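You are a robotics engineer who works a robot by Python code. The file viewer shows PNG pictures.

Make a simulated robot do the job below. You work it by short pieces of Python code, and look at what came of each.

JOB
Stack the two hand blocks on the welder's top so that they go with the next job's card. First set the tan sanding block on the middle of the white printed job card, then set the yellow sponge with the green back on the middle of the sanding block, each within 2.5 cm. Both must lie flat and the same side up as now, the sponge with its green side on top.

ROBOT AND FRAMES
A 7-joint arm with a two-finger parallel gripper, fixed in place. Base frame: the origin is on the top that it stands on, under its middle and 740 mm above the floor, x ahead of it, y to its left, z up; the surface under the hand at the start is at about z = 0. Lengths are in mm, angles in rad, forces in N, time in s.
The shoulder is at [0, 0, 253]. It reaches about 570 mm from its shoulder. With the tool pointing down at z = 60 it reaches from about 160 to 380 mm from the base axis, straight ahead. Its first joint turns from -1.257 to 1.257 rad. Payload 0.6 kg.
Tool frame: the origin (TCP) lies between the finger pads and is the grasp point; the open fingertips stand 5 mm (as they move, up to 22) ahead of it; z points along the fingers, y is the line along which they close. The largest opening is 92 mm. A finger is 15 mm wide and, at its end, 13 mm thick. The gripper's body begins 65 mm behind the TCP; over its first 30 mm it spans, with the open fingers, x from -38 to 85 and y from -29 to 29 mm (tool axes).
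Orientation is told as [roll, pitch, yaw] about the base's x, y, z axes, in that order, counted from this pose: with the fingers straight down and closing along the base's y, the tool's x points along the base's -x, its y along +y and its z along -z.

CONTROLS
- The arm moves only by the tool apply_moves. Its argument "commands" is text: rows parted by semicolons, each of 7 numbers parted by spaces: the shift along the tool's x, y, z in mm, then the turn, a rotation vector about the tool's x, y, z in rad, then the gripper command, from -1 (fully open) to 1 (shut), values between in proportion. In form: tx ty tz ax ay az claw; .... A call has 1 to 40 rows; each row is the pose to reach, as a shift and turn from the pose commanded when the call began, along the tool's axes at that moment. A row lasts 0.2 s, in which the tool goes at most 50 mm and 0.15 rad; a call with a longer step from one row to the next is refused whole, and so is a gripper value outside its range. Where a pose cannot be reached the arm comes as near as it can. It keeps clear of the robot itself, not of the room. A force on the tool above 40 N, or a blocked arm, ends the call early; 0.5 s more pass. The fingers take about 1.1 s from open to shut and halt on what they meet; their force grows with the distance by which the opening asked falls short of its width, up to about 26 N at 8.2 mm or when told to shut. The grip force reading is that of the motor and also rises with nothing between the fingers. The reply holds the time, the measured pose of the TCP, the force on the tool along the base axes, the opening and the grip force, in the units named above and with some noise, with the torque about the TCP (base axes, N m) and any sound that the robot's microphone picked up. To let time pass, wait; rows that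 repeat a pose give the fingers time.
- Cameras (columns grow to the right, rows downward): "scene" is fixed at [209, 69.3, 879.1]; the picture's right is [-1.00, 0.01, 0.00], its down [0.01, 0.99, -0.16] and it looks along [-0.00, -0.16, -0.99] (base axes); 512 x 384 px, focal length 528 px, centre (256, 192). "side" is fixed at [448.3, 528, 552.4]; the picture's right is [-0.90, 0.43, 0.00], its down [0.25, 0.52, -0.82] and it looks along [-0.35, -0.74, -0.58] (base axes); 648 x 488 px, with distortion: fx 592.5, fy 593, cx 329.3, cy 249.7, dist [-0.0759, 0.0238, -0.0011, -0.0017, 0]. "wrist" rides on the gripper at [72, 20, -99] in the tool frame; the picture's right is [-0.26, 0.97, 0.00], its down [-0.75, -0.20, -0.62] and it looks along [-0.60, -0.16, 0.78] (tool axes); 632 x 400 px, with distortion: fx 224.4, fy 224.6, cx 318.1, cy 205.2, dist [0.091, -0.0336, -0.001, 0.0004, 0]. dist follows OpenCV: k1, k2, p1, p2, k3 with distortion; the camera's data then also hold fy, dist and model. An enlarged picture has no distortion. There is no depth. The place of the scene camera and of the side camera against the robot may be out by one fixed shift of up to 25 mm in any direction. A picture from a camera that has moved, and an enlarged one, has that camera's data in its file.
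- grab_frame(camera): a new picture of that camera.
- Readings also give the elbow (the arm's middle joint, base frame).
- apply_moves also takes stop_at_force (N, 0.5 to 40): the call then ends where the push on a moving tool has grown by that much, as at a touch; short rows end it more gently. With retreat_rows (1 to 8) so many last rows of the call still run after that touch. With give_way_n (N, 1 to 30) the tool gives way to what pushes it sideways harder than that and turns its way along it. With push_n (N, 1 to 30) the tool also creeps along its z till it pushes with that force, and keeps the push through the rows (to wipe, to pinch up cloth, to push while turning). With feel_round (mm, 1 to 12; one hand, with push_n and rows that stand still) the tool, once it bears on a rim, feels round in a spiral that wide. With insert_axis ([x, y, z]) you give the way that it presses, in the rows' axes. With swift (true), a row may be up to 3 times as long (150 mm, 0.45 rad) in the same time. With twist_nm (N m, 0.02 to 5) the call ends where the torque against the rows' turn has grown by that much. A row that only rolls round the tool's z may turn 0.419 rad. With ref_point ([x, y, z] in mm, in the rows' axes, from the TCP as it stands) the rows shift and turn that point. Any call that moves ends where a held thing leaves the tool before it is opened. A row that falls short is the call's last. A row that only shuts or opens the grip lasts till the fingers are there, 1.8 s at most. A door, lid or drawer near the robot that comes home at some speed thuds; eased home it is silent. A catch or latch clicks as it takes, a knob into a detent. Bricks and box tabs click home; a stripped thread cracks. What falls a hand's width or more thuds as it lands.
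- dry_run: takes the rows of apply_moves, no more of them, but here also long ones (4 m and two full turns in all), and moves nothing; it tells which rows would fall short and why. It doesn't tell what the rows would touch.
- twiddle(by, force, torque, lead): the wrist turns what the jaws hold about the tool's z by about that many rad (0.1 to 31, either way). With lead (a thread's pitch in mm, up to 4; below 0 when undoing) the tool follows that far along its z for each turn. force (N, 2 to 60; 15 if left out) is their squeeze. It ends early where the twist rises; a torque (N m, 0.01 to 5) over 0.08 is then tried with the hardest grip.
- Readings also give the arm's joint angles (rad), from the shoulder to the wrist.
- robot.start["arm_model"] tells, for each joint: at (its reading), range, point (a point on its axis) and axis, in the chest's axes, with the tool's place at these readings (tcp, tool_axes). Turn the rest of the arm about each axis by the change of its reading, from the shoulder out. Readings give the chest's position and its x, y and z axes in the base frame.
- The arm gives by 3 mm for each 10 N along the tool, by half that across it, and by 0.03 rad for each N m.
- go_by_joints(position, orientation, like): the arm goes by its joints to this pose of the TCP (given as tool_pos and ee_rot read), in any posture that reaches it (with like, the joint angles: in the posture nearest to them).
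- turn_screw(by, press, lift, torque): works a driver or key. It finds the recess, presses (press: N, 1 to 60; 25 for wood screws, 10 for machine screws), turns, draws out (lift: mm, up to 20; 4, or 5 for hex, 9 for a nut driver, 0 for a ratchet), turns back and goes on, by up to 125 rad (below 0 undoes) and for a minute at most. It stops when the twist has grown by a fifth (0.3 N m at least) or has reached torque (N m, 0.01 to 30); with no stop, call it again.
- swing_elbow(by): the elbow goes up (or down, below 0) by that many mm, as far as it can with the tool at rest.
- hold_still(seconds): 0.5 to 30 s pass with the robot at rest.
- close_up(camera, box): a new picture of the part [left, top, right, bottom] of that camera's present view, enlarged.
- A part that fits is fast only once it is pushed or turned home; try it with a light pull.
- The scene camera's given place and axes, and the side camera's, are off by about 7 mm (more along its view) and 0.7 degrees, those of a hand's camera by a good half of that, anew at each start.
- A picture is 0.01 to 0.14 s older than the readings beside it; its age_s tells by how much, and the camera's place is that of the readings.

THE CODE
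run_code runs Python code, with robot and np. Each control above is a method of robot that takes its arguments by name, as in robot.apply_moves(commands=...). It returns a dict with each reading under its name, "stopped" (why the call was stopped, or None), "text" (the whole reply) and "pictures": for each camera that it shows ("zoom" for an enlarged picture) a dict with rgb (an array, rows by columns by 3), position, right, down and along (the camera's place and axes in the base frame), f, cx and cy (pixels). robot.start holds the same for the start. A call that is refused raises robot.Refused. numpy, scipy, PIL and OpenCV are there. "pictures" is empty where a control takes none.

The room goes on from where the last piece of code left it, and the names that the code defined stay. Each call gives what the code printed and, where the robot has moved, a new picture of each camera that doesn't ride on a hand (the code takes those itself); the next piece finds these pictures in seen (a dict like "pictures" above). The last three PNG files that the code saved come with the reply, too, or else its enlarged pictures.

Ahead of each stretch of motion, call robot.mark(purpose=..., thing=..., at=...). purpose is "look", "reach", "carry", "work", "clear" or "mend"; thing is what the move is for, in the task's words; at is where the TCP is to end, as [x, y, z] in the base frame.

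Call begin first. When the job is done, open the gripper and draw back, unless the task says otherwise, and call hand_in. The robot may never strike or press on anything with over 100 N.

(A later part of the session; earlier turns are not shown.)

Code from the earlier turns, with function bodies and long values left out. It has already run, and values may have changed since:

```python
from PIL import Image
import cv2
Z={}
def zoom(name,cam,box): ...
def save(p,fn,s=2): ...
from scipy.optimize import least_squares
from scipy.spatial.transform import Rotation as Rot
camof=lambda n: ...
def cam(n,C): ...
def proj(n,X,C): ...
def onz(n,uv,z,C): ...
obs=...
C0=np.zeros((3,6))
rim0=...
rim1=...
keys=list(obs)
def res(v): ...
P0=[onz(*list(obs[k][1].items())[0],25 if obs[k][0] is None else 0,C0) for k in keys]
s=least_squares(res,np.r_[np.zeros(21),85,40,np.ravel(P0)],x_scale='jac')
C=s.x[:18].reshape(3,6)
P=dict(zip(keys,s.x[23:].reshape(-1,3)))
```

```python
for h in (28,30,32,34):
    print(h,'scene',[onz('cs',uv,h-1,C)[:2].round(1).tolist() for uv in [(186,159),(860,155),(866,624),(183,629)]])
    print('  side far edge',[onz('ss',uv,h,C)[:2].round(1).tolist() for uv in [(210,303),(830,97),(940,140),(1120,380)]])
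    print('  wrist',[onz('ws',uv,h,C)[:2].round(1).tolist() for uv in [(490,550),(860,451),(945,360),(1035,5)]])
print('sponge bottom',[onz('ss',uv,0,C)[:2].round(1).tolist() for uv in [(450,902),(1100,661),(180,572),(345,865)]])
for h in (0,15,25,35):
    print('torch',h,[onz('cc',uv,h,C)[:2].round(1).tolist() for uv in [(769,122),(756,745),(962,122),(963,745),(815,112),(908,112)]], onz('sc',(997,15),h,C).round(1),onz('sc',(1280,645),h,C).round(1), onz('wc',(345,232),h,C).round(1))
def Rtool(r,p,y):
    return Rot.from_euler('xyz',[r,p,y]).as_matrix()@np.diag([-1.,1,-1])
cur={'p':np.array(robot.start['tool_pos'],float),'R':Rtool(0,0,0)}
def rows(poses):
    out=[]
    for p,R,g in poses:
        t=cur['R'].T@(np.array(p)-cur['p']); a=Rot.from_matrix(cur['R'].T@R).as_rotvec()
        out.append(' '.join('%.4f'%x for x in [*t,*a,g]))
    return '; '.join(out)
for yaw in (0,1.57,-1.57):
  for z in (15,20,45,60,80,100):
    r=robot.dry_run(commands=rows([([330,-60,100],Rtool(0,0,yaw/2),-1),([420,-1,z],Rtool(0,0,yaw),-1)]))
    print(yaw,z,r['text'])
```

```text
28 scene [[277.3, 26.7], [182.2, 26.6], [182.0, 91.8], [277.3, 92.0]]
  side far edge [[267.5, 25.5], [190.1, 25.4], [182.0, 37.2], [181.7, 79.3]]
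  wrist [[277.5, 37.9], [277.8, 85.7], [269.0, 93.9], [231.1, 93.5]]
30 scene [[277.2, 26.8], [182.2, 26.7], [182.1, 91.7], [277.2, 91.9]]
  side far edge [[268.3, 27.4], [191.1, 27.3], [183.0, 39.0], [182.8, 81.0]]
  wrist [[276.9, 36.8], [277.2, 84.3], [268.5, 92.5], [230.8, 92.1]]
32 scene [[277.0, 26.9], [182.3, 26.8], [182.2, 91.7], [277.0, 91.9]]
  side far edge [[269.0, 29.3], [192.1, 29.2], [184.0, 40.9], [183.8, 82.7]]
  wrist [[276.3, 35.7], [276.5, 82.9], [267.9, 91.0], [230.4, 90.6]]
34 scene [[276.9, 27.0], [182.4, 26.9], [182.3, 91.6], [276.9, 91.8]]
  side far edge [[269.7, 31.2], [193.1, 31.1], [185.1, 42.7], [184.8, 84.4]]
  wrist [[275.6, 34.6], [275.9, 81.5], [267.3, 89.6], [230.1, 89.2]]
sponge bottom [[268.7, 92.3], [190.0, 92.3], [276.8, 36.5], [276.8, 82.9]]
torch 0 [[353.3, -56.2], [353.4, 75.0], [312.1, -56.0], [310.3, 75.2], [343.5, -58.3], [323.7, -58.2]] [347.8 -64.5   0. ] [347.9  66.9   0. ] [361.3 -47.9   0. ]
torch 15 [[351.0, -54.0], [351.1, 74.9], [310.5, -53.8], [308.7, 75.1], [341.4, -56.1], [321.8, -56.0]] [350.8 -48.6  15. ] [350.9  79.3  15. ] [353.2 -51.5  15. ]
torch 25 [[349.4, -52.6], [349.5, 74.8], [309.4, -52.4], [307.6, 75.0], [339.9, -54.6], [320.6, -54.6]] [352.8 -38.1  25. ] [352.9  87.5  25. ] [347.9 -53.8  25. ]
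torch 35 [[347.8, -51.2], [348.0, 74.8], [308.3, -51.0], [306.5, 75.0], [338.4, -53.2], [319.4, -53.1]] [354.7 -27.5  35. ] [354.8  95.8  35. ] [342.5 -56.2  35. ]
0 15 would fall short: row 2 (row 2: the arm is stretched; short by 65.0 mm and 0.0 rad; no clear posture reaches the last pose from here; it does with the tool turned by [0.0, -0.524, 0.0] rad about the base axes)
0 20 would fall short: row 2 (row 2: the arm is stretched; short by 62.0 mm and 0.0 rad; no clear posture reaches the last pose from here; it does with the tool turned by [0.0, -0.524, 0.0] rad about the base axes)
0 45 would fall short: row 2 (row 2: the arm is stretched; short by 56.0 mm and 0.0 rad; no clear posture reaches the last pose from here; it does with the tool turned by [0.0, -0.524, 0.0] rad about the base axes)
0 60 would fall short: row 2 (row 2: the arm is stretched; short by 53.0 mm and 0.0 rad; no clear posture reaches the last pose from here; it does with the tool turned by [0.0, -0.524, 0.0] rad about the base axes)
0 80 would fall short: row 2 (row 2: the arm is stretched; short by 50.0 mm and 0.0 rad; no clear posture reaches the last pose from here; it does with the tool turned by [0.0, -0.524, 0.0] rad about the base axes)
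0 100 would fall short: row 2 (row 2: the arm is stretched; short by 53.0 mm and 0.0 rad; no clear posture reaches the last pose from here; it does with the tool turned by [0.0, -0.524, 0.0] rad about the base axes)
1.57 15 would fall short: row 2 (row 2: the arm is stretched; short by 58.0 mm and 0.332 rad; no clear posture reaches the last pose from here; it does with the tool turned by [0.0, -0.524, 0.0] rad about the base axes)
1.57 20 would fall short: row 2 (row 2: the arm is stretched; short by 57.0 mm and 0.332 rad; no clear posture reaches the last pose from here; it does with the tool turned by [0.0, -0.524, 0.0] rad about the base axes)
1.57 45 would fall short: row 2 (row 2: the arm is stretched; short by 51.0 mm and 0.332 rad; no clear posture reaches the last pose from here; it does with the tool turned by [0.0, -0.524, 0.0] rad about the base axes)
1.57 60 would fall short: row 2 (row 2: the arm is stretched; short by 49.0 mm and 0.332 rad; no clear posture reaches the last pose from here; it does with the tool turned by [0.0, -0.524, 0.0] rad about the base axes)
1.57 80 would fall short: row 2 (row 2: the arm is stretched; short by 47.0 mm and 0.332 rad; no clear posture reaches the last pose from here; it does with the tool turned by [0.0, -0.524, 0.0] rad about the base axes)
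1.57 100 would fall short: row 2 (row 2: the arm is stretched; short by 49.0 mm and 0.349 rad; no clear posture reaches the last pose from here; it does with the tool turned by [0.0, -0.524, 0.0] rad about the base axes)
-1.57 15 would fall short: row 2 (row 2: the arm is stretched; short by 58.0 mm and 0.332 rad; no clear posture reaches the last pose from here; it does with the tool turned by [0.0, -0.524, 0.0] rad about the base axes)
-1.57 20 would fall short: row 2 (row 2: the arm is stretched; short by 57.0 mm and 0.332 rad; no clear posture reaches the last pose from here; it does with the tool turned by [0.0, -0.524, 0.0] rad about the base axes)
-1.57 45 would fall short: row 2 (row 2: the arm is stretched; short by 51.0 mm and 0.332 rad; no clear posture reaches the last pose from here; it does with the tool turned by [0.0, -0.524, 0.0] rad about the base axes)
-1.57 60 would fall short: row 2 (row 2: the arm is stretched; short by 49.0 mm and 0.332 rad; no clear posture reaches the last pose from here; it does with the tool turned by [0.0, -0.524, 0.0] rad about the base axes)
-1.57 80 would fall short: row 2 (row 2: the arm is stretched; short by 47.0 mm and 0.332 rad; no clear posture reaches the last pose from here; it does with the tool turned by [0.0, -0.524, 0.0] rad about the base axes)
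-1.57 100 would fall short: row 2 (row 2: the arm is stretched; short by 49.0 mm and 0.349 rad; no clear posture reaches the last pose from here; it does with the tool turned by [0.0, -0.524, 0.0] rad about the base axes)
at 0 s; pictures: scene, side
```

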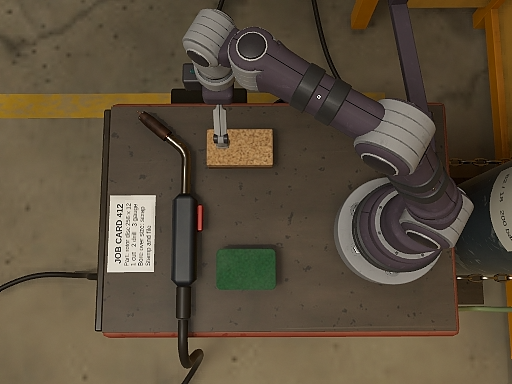

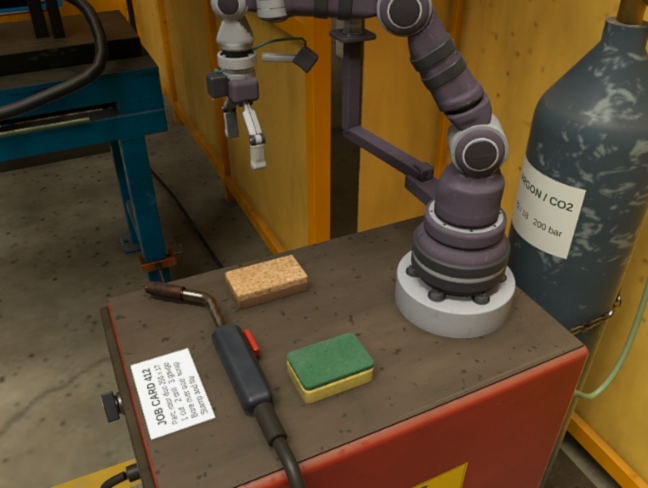

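```python
for th in (0.25,0.3,0.35,0.4,0.45):
    R=Rtool(0,-th,0)
    r=robot.dry_run(commands=rows([([225,-140.5,80],R,-1),([237,-140.5,22],R,-1),([240,-140,100],R,-1),([330,-70,110],R,-1),([416,-1,95],R,-1),([418,-1,22],R,-1),([400,-1,85],R,-1),([215,59,80],R,-1),([227,59,22],R,-1),([230,59,100],R,-1),([416,-1,100],R,-1),([418,-1,50],R,-1)]))
    print(th,r['text'])
def ony(n,uv,y):
    o,R,p=cam(n,C); d=R@np.array([(uv[0]/2-p['cx'])/p['f'],(uv[1]/2-p['cy'])/p['f'],1]); return o+d*(y-o[1])/d[1]
for uv in [(995,296),(900,220),(1075,190),(985,112)]:
    print([ (Rtool(0,0,0).T@(ony('sg',uv,-146+dy)-cur['p'])).round(0) for dy in (10,20,35)])
print('tips',ony('sg',(510,726),-146.1-46).round(1),ony('sg',(680,940),-146.1+55).round(1))
save(zoom('st','side',[135,270,315,440]),'a.png')
```

```text
0.25 every row is in reach
0.3 every row is in reach
0.35 every row is in reach
0.4 every row is in reach
0.45 every row is in reach
[array([ 85.,  10., -88.]), array([ 81.,  20., -92.]), array([ 74.,  35., -97.])]
[array([  66.,   10., -105.]), array([  62.,   20., -109.]), array([  56.,   35., -114.])]
[array([ 102.,   10., -106.]), array([  97.,   20., -109.]), array([  90.,   35., -114.])]
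[array([  84.,   10., -123.]), array([  79.,   20., -126.]), array([  73.,   35., -130.])]
tips [ 254.8 -192.1  228.8] [254.9 -91.1 227.3]
at 0 s; pictures: scene, side, a.png
```

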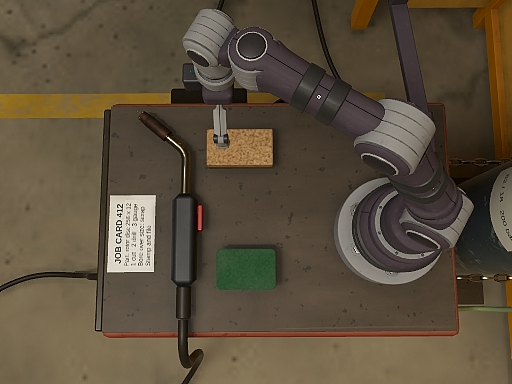

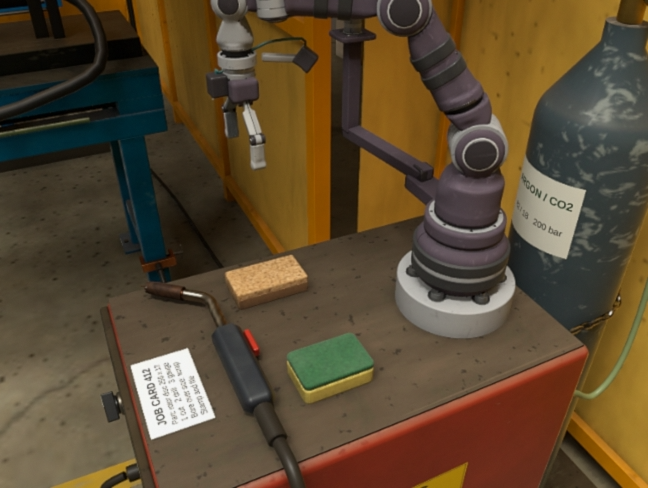

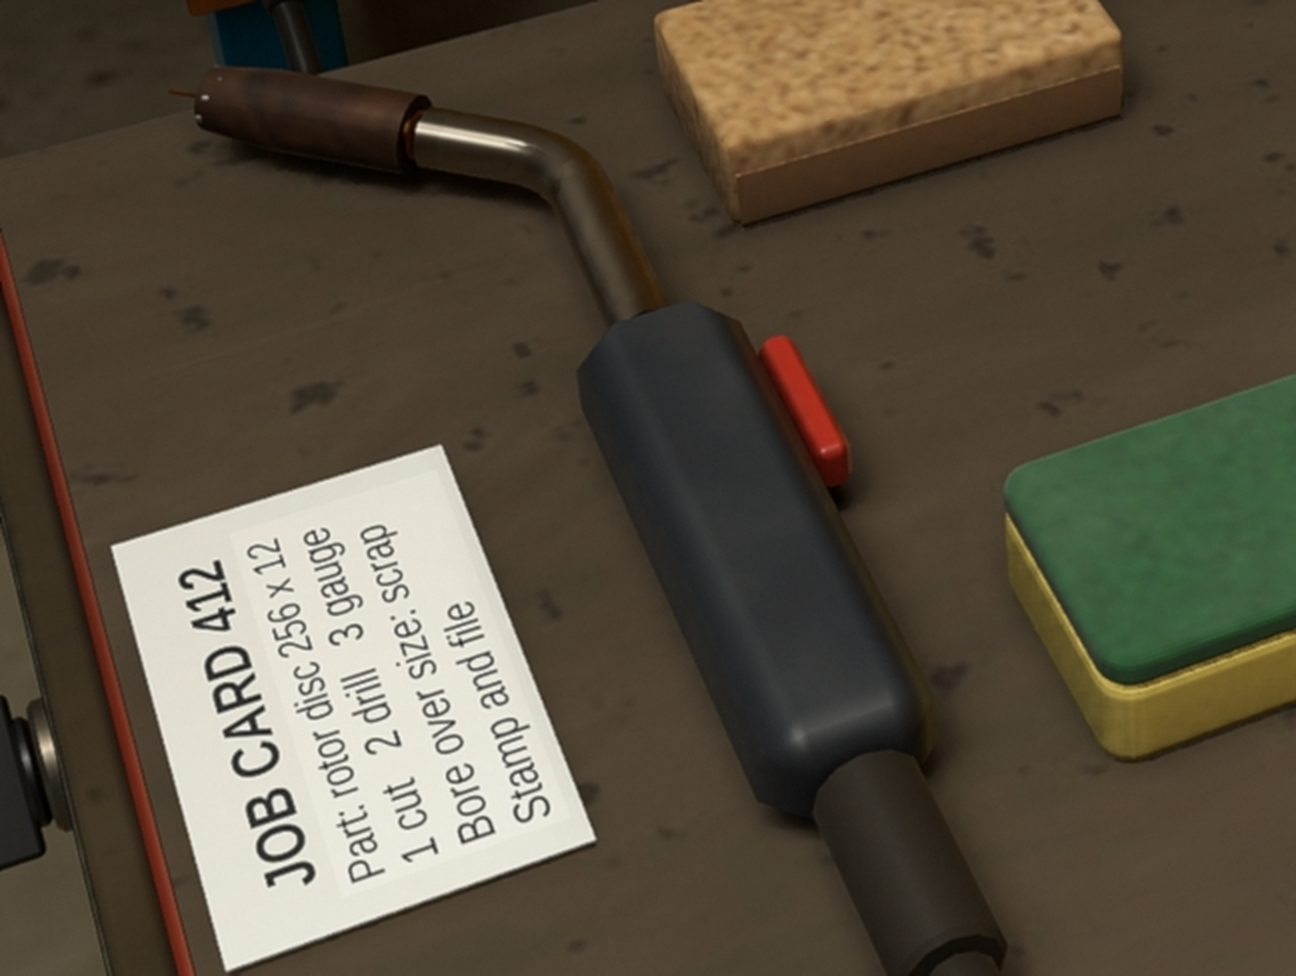

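```python
from scipy.interpolate import BSpline
from scipy.spatial.transform import Slerp
TH=0.35; RG=Rtool(0,-TH,0)
cur['p']=np.array([254.9,-145.9,233.4])
G=lambda w:1-2*w/92
def path(ctrl,R1,g0,g1=None,n=None,vmax=38,rfrac=0.75,gspan=(0,1)):
    pts=np.array([cur['p']]+[np.array(c,float) for c in ctrl]); k=min(2,len(pts)-1)
    t=np.r_[np.zeros(k),np.linspace(0,1,len(pts)-k+1),np.ones(k)]
    X=BSpline(t,pts,k)(np.linspace(0,1,600)); L=np.r_[0,np.cumsum(np.linalg.norm(np.diff(X,axis=0),axis=1))]
    if n is None: n=int(np.ceil(1.5*L[-1]/vmax))
    if g1 is None: g1=g0
    sl=Slerp([0,1],Rot.from_matrix([cur['R'],R1])); out=[]
    for i in range(1,n+1):
        u=i/n; s=3*u*u-2*u**3
        p=np.array([np.interp(s*L[-1],L,X[:,j]) for j in range(3)])
        out.append((p,sl(min(1,s/rfrac)).as_matrix(),float(np.interp(s,gspan,[g0,g1]))))
    return out
def go(poses,**kw):
    r=robot.apply_moves(commands=rows(poses),**kw)
    print(r['text'])
    if r['stopped']:
        print('STOPPED',r['stopped']); cur['p']=np.array(r['tool_pos'],float); cur['R']=Rtool(*r['ee_rot'])
    else: cur['p']=np.array(poses[-1][0],float); cur['R']=poses[-1][1]
    return r
gb=[237,-140.5,22]
pl=path([[232,-140.5,110],gb],RG,-1,n=10)
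d=robot.dry_run(commands=rows(pl)); print(d['text'])
if 'every row' in d['text']:
    robot.mark(purpose='reach',thing='tan sanding block',at=gb)
    r=go(pl)
    save(zoom('s1','side',[195,205,345,320]),'a.png')
    Image.fromarray(robot.grab_frame(camera='wrist')['pictures']['wrist']['rgb']).save('b.png')
```

```text
every row is in reach
t: 2.8
tool_pos: [238.5, -135.5, 33.0]
ee_rot: [0.062, -0.356, -0.014]
ft_force: [-0.5, -0.7, 2.5]
wrist_torque: [0.13, -0.01, 0.03]
opening: 92.6
grip_force: 1.8
joint angles: [0.77, 0.756, 0.021, 2.068, -0.272, 0.089, -0.698]
elbow: [105.5, -100.5, 373.4]
joints allow a turn about the tool's z of: [3.84, -2.443]
chest position: [0.4, -0.6, 253.7]
chest axes: [[1.0, 0.0, 0.0], [0.0, 1.0, 0.0], [0.0, 0.0, 1.0]]
stops so far: 1, the hardest at 40 N
stopped in row 10: the force on the tool passed its limit at 40 N (the readings are from after the stop); the commanded pose is now the measured one
STOPPED stopped in row 10: the force on the tool passed its limit at 40 N (the readings are from after the stop); the commanded pose is now the measured one
at 3 s; hardest force stop 40 N; pictures: scene, side, a.png, b.png
```

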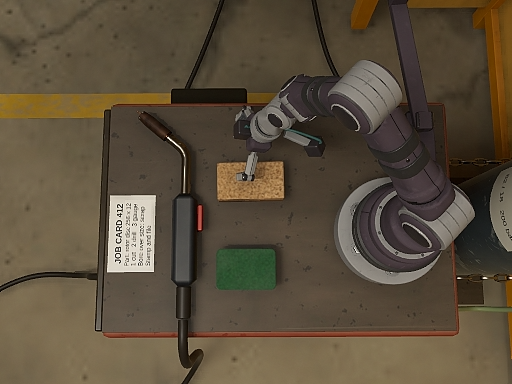

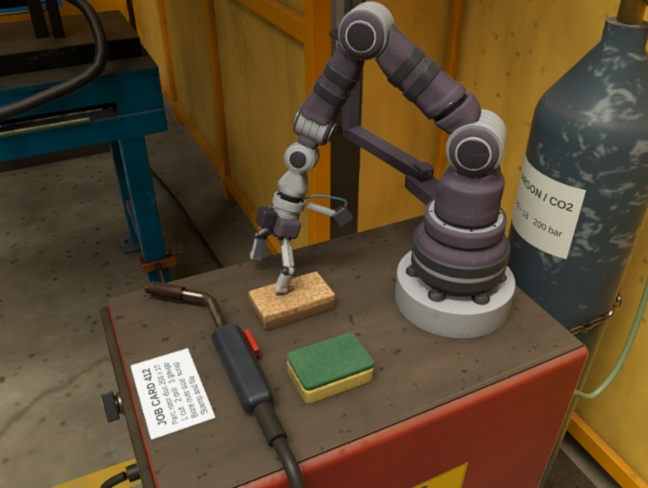

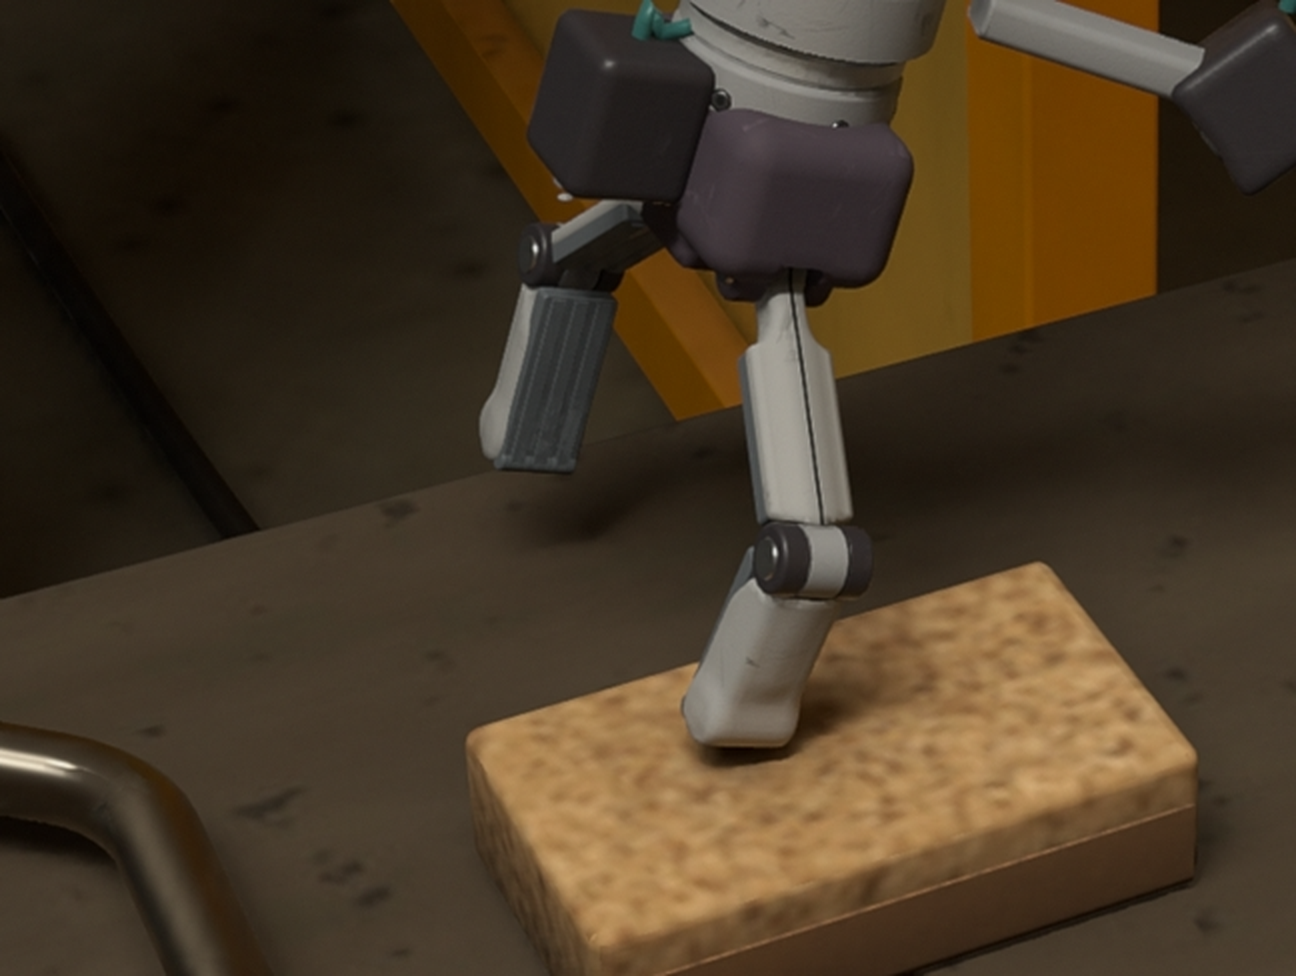

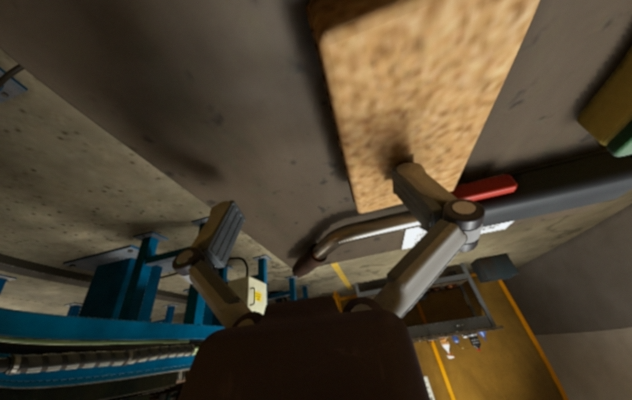

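```python
save(zoom('cb2','scene',[200,145,300,220]),'a.png')
save(zoom('sb2','side',[235,258,350,345]),'b.png')
a=robot.start['pictures']['scene']['rgb'].astype(int); b=robot.grab_frame(camera='scene')['pictures']['scene']['rgb'].astype(int)
Image.fromarray(np.clip(abs(a-b)*3,0,255).astype('uint8')).resize((1024,768)).save('c.png')
```

```text
at 3 s; pictures: a.png, b.png, c.png
```

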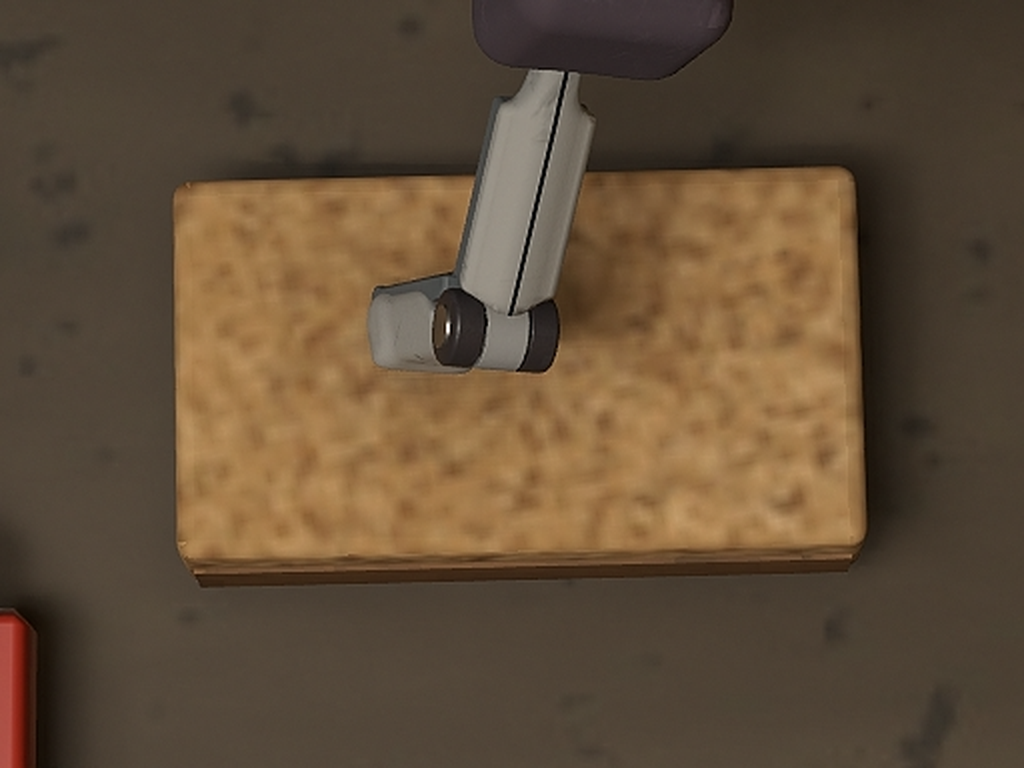

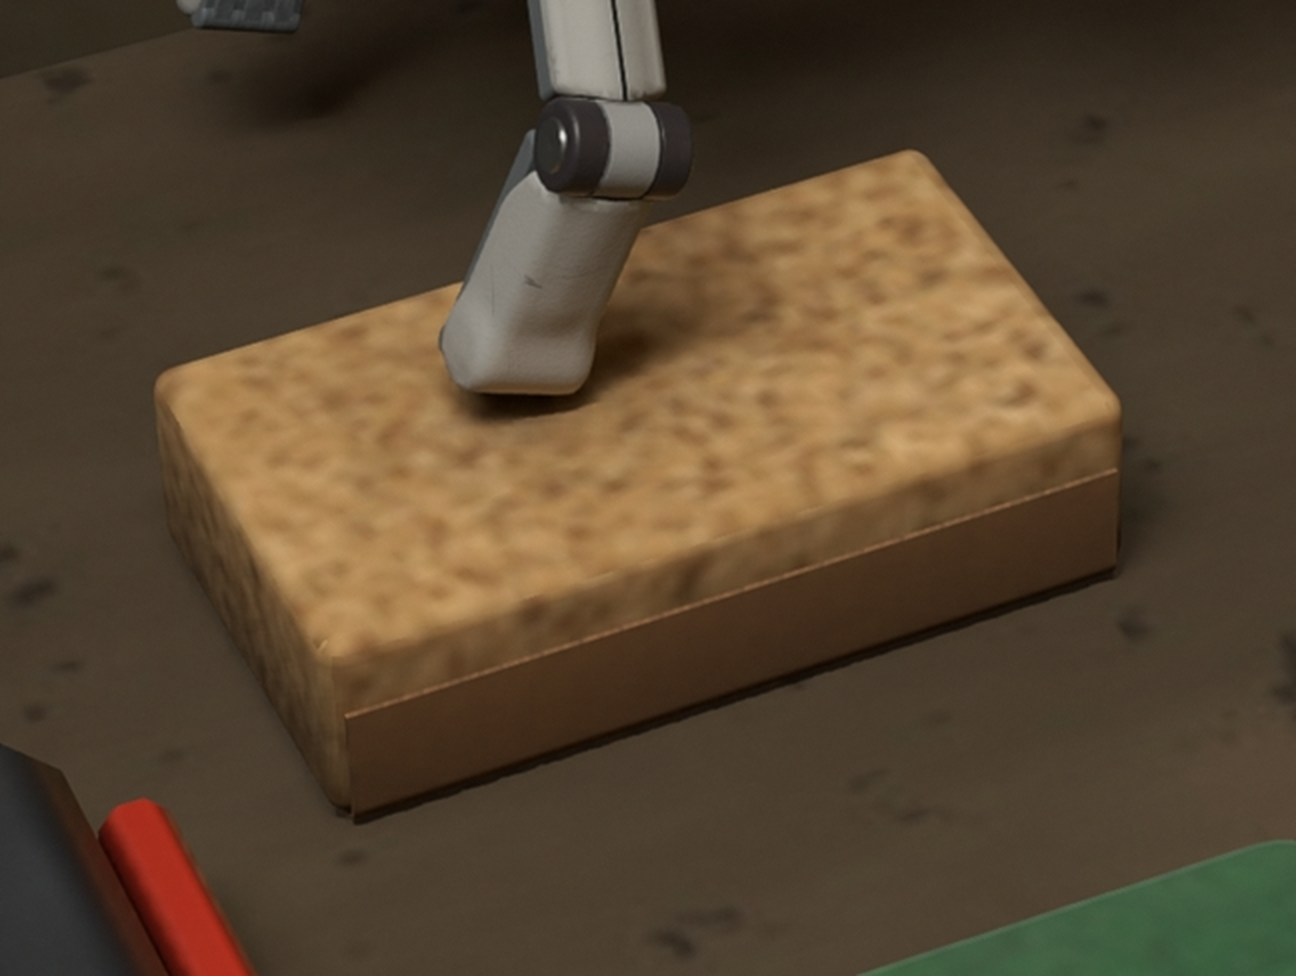

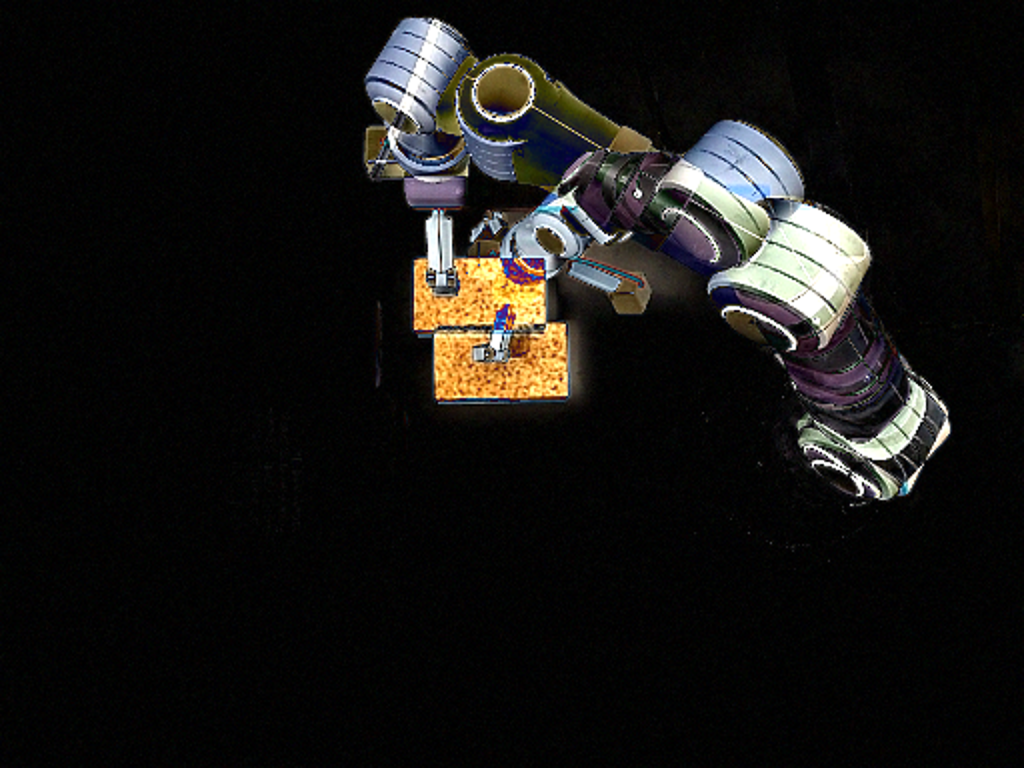

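```python
q=np.array([onz('cb2',uv,27,C) for uv in [(853,166),(174,183),(177,558),(868,543)]]); print(q.round(1),q.mean(0))
q2=np.array([onz('sb2',uv,27,C) for uv in [(918,145),(149,375),(330,664),(1126,405)]]); print(q2.round(1),q2.mean(0))
e=(q[1]-q[0])+(q[2]-q[3]); yawb=np.arctan2(e[1],e[0]); print(yawb)
bc=q.mean(0)
RB=Rtool(0,-TH,yawb)
pre=[bc[0]-3,bc[1],55]
pl=path([[237,-136,64],[bc[0]-2,bc[1]-6,68],pre],RB,-1,n=7)
d=robot.dry_run(commands=rows(pl)); print(d['text'])
def find(kind,box,z):
    p=zoom('cx','scene',box); hsv=cv2.cvtColor(p['rgb'],cv2.COLOR_RGB2HSV)
    if kind=='block': m=(hsv[...,0]>8)&(hsv[...,0]<24)&(hsv[...,1]>95)&(hsv[...,2]>115)
    else: m=(hsv[...,0]>45)&(hsv[...,0]<85)&(hsv[...,1]>60)&(hsv[...,2]>50)
    m=cv2.morphologyEx(m.astype('uint8'),cv2.MORPH_OPEN,np.ones((5,5),'uint8'))
    cs=[c for c in cv2.findContours(m,cv2.RETR_EXTERNAL,cv2.CHAIN_APPROX_NONE)[0] if cv2.contourArea(c)>600]
    pts=np.array([onz('cx',(u+0.5)*2,z,C)[:2] for u in np.vstack(cs)[:,0]],np.float32)
    return cv2.minAreaRect(pts)
if 'every row' in d['text']:
    robot.mark(purpose='mend',thing='tan sanding block',at=[float(x) for x in pre])
    r=go(pl)
    print(find('block',[185,110,325,235],27))
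    Image.fromarray(robot.grab_frame(camera='wrist')['pictures']['wrist']['rgb']).save('b.png')
```

```text
[[ 167.9 -116.4   27. ]
 [ 277.2 -114.1   27. ]
 [ 276.3  -53.2   27. ]
 [ 166.3  -55.    27. ]] [221.92288374 -84.6897185   27.        ]
[[ 167.9 -116.2   27. ]
 [ 277.4 -113.9   27. ]
 [ 275.8  -51.7   27. ]
 [ 166.8  -54.8   27. ]] [221.99825104 -84.14190089  27.        ]
0.019094758294022626
every row is in reach
t: 4.6
tool_pos: [217.6, -83.4, 51.3]
ee_rot: [-0.01, -0.352, 0.021]
ft_force: [1.4, 0.2, -0.8]
wrist_torque: [-0.01, -0.01, -0.01]
opening: 92.0
grip_force: 0.0
joint angles: [0.607, 0.522, 0.08, 2.412, -0.136, -0.094, -0.555]
elbow: [97.1, -65.5, 405.6]
joints allow a turn about the tool's z of: [3.491, -2.443]
chest position: [0.4, -0.6, 253.7]
chest axes: [[1.0, 0.0, 0.0], [0.0, 1.0, 0.0], [0.0, 0.0, 1.0]]
stops so far: 1, the hardest at 40 N
((222.36270141601562, -84.2223129272461), (109.03971099853516, 61.51891326904297), 0.909869909286499)
at 5 s; pictures: scene, side, b.png
```

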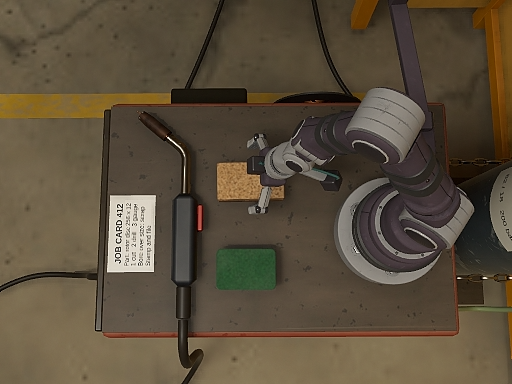

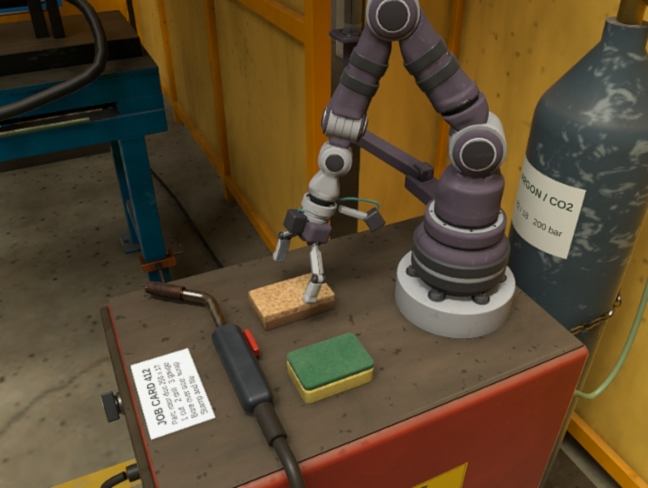

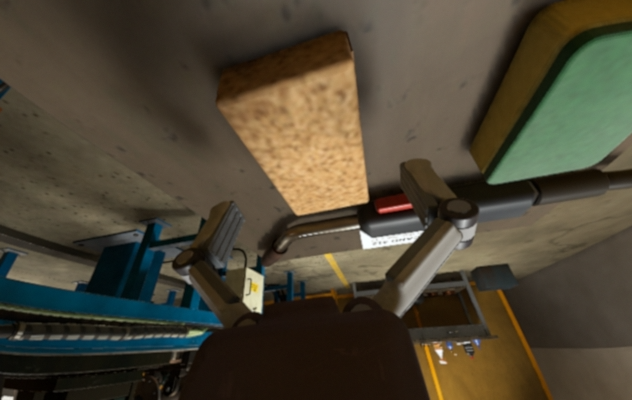

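```python
cur['p']=np.array(r['tool_pos'],float); cur['R']=Rtool(*r['ee_rot'])
gb=[220,-84.5,22]
robot.mark(purpose='reach',thing='tan sanding block',at=gb)
r=go(path([gb],RB,-1,n=4),stop_at_force=8)
fb=find('block',[185,110,325,235],27); print(fb)
if not r['stopped'] and np.hypot(fb[0][0]-222,fb[0][1]+84.4)<6:
    r=go([(cur['p'],cur['R'],G(52))])
    save(zoom('s1','side',[225,235,375,350]),'a.png')
Image.fromarray(robot.grab_frame(camera='wrist')['pictures']['wrist']['rgb']).save('b.png')
```

```text
t: 6.3
tool_pos: [222.0, -85.1, 22.8]
ee_rot: [0.001, -0.351, 0.017]
ft_force: [-0.6, 0.2, 0.0]
wrist_torque: [0.01, 0.0, -0.02]
opening: 92.0
grip_force: 0.0
joint angles: [0.606, 0.705, 0.073, 2.344, -0.143, -0.201, -0.583]
elbow: [115.7, -76.5, 382.9]
joints allow a turn about the tool's z of: [3.491, -2.443]
chest position: [0.4, -0.6, 253.7]
chest axes: [[1.0, 0.0, 0.0], [0.0, 1.0, 0.0], [0.0, 0.0, 1.0]]
stops so far: 1, the hardest at 40 N
((222.3519744873047, -84.34272766113281), (109.05707550048828, 61.567569732666016), 1.2012842893600464)
t: 7.4
tool_pos: [222.0, -85.0, 22.9]
ee_rot: [0.001, -0.351, 0.017]
ft_force: [0.8, 0.8, 0.7]
mean force: [-0.16, 0.1, 0.14]
wrist_torque: [-0.04, -0.03, 0.01]
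opening: 62.2
grip_force: 23.2
joint angles: [0.606, 0.705, 0.073, 2.344, -0.143, -0.201, -0.583]
elbow: [115.7, -76.5, 382.9]
joints allow a turn about the tool's z of: [3.491, -2.443]
chest position: [0.4, -0.6, 253.7]
chest axes: [[1.0, 0.0, 0.0], [0.0, 1.0, 0.0], [0.0, 0.0, 1.0]]
stops so far: 1, the hardest at 40 N
at 7 s; pictures: scene, side, a.png, b.png
```

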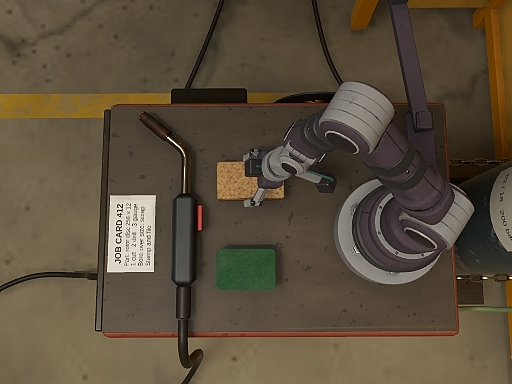

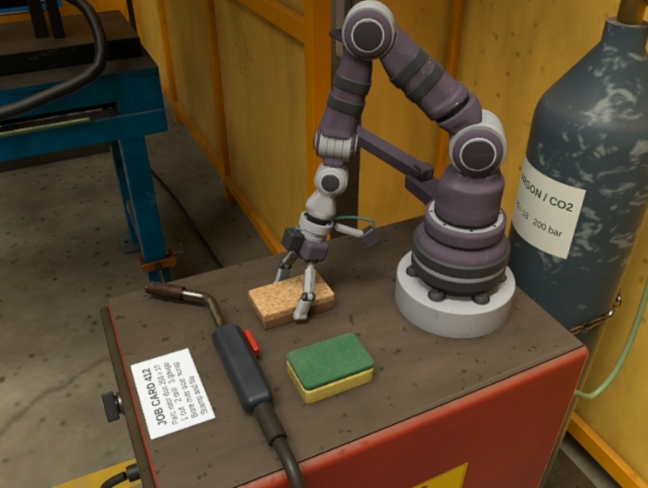

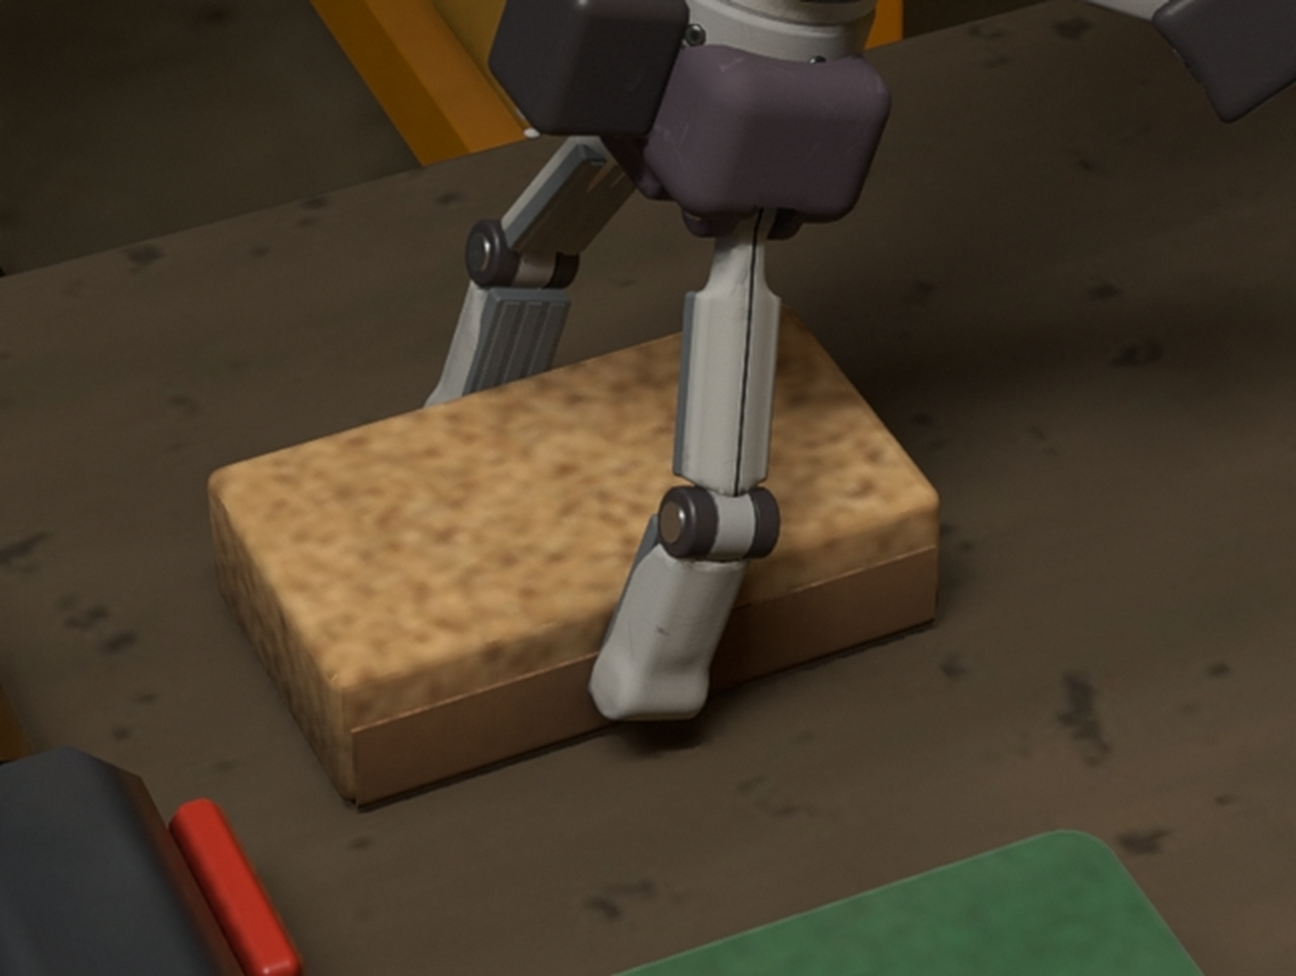

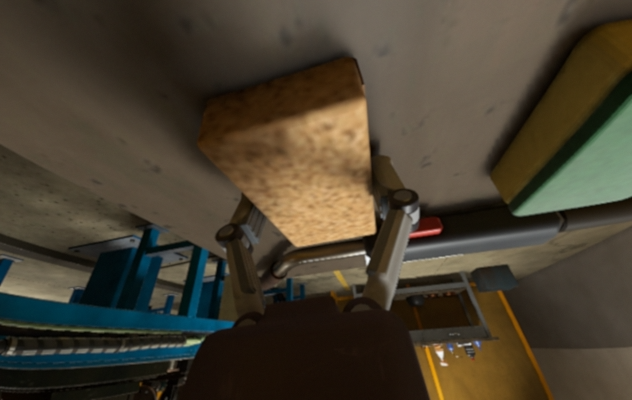

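```python
cur['p']=np.array([221.5,-85.0,22.8])
pl=path([[223,-85,70],[245,-76,108],[395,-11,112],[420,-1,85],[420,-1,42]],RG,G(52),vmax=34)
for p,_,_ in pl: print(p.round(0),end=' ')
d=robot.dry_run(commands=rows(pl)); print(d['text'])
ok=all(p[2]>80 or p[0]<238 or p[0]>414 for p,_,_ in pl); print(ok)
if ok and 'every row' in d['text']:
    robot.mark(purpose='carry',thing='tan sanding block',at=[420,-1,24])
    r=go(pl)
    save(zoom('s2','side',[85,300,285,450]),'a.png')
    save(zoom('c2','scene',[75,185,205,282]),'b.png')
    Image.fromarray(robot.grab_frame(camera='wrist')['pictures']['wrist']['rgb']).save('c.png')
```

```text
[222. -85.  27.] [222. -85.  38.] [224. -84.  56.] [229. -82.  79.] [245. -76.  98.] [272. -64. 106.] [301. -52. 109.] [330. -39. 110.] [359. -26. 110.] [387. -15. 107.] [409.  -5.  97.] [417.  -2.  75.] [420.  -1.  58.] [420.  -1.  46.] [420.  -1.  42.] every row is in reach
True
t: 10.9
tool_pos: [420.0, -1.5, 41.6]
ee_rot: [-0.001, -0.351, -0.001]
ft_force: [1.3, 0.3, -0.2]
wrist_torque: [0.02, 0.01, 0.03]
opening: 62.2
grip_force: 23.7
joint angles: [0.056, 1.213, 0.166, 0.932, 0.183, 0.637, -0.161]
elbow: [186.2, -4.8, 298.5]
joints allow a turn about the tool's z of: [4.189, -4.189]
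chest position: [0.4, -0.6, 253.7]
chest axes: [[1.0, 0.0, 0.0], [0.0, 1.0, 0.0], [0.0, 0.0, 1.0]]
stops so far: 1, the hardest at 40 N
at 11 s; pictures: scene, side, a.png, b.png, c.png
```

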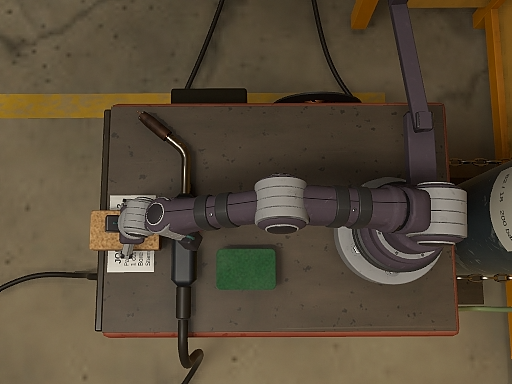

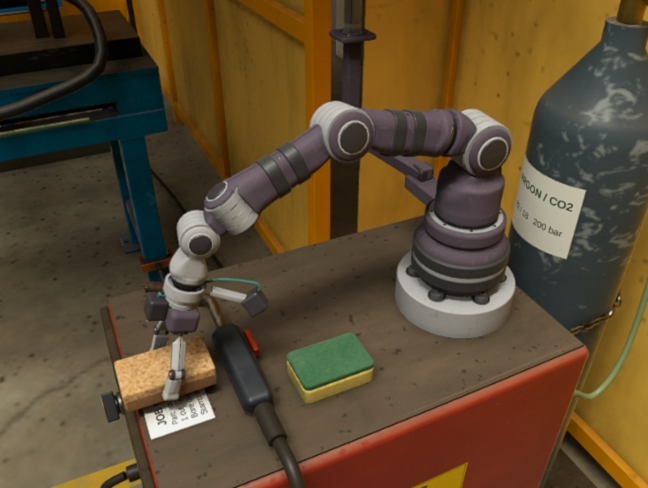

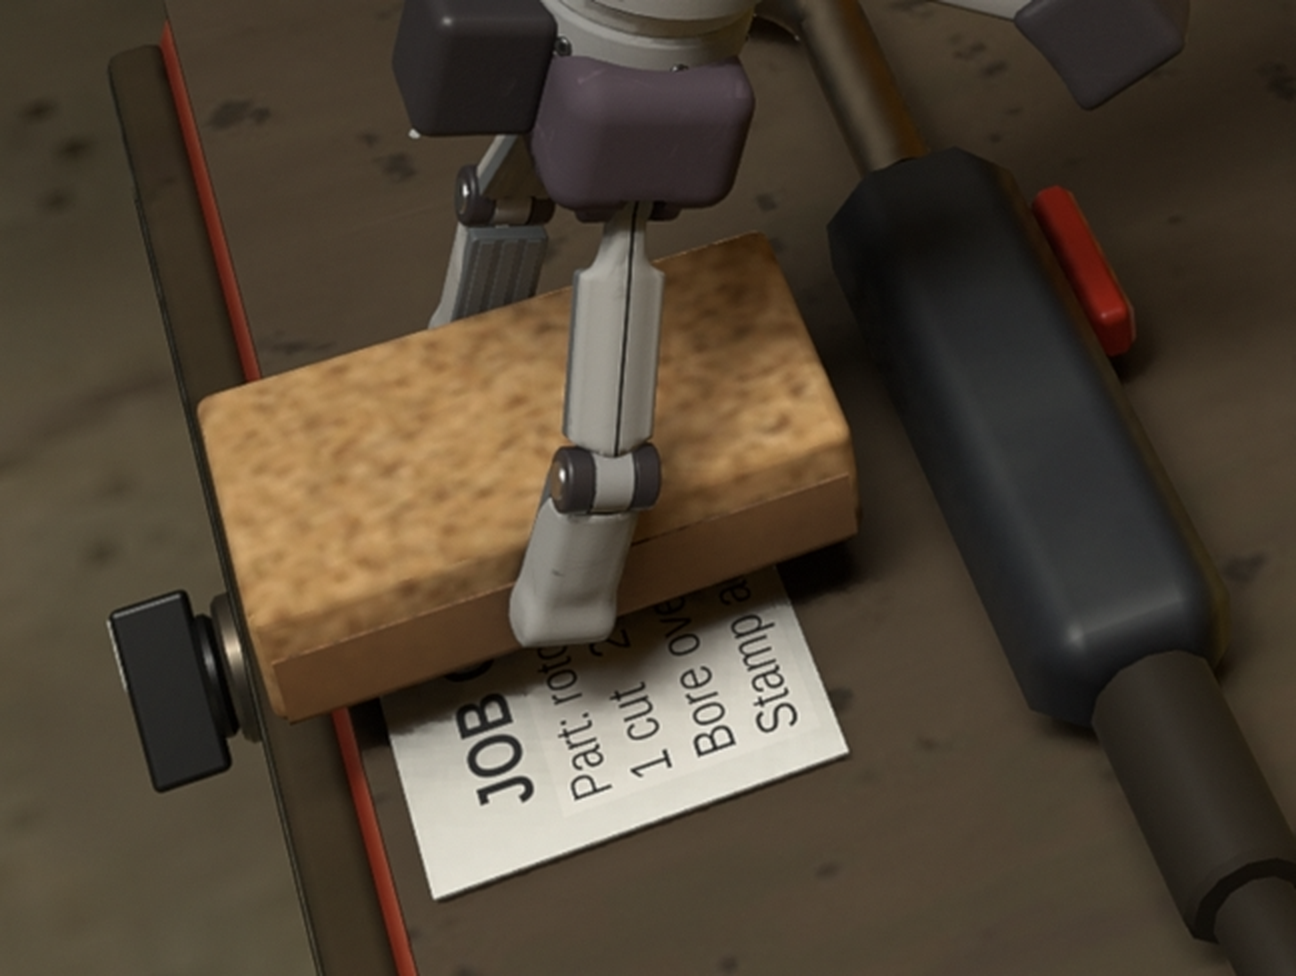

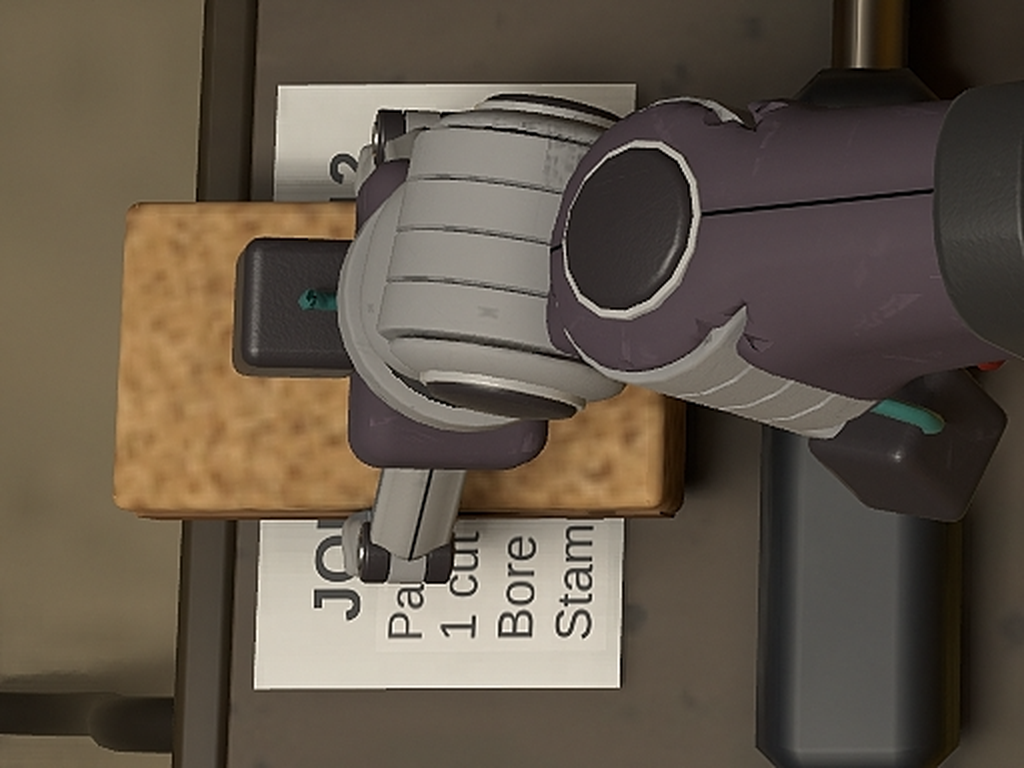

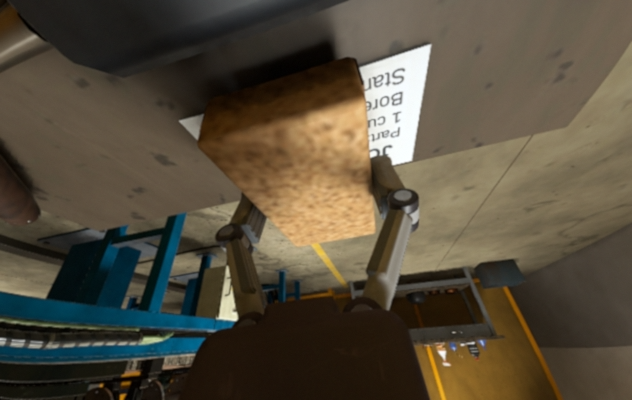

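```python
print([onz('c2',uv,46,C).round(1) for uv in [(127,203),(112,511),(666,510)]])
r=go(path([[419.7,-0.7,23.0]],RG,G(52),n=5),stop_at_force=4)
save(zoom('s2','side',[85,300,285,450]),'a.png')
print(find('sponge',[185,205,335,335],29))
```

```text
[array([475.1, -33.7,  46. ]), array([475.4,  28.1,  46. ]), array([365.1,  28.4,  46. ])]
t: 12.6
tool_pos: [418.8, -2.0, 26.6]
ee_rot: [-0.001, -0.351, -0.001]
ft_force: [0.3, 0.1, 0.5]
wrist_torque: [0.01, -0.01, 0.0]
opening: 62.2
grip_force: 23.2
joint angles: [0.058, 1.258, 0.164, 0.93, 0.175, 0.593, -0.159]
elbow: [189.3, -7.3, 291.1]
joints allow a turn about the tool's z of: [4.189, -4.189]
chest position: [0.4, -0.6, 253.7]
chest axes: [[1.0, 0.0, 0.0], [0.0, 1.0, 0.0], [0.0, 0.0, 1.0]]
stops so far: 1, the hardest at 40 N
stopped in row 5: the force on the tool changed by as much as was asked; the commanded pose now lies on the row's line, as far along as the tool got
STOPPED stopped in row 5: the force on the tool changed by as much as was asked; the commanded pose now lies on the row's line, as far along as the tool got
((229.66358947753906, 59.51396942138672), (64.5672607421875, 94.72659301757812), 89.71624755859375)
at 13 s; pictures: scene, side, a.png
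```

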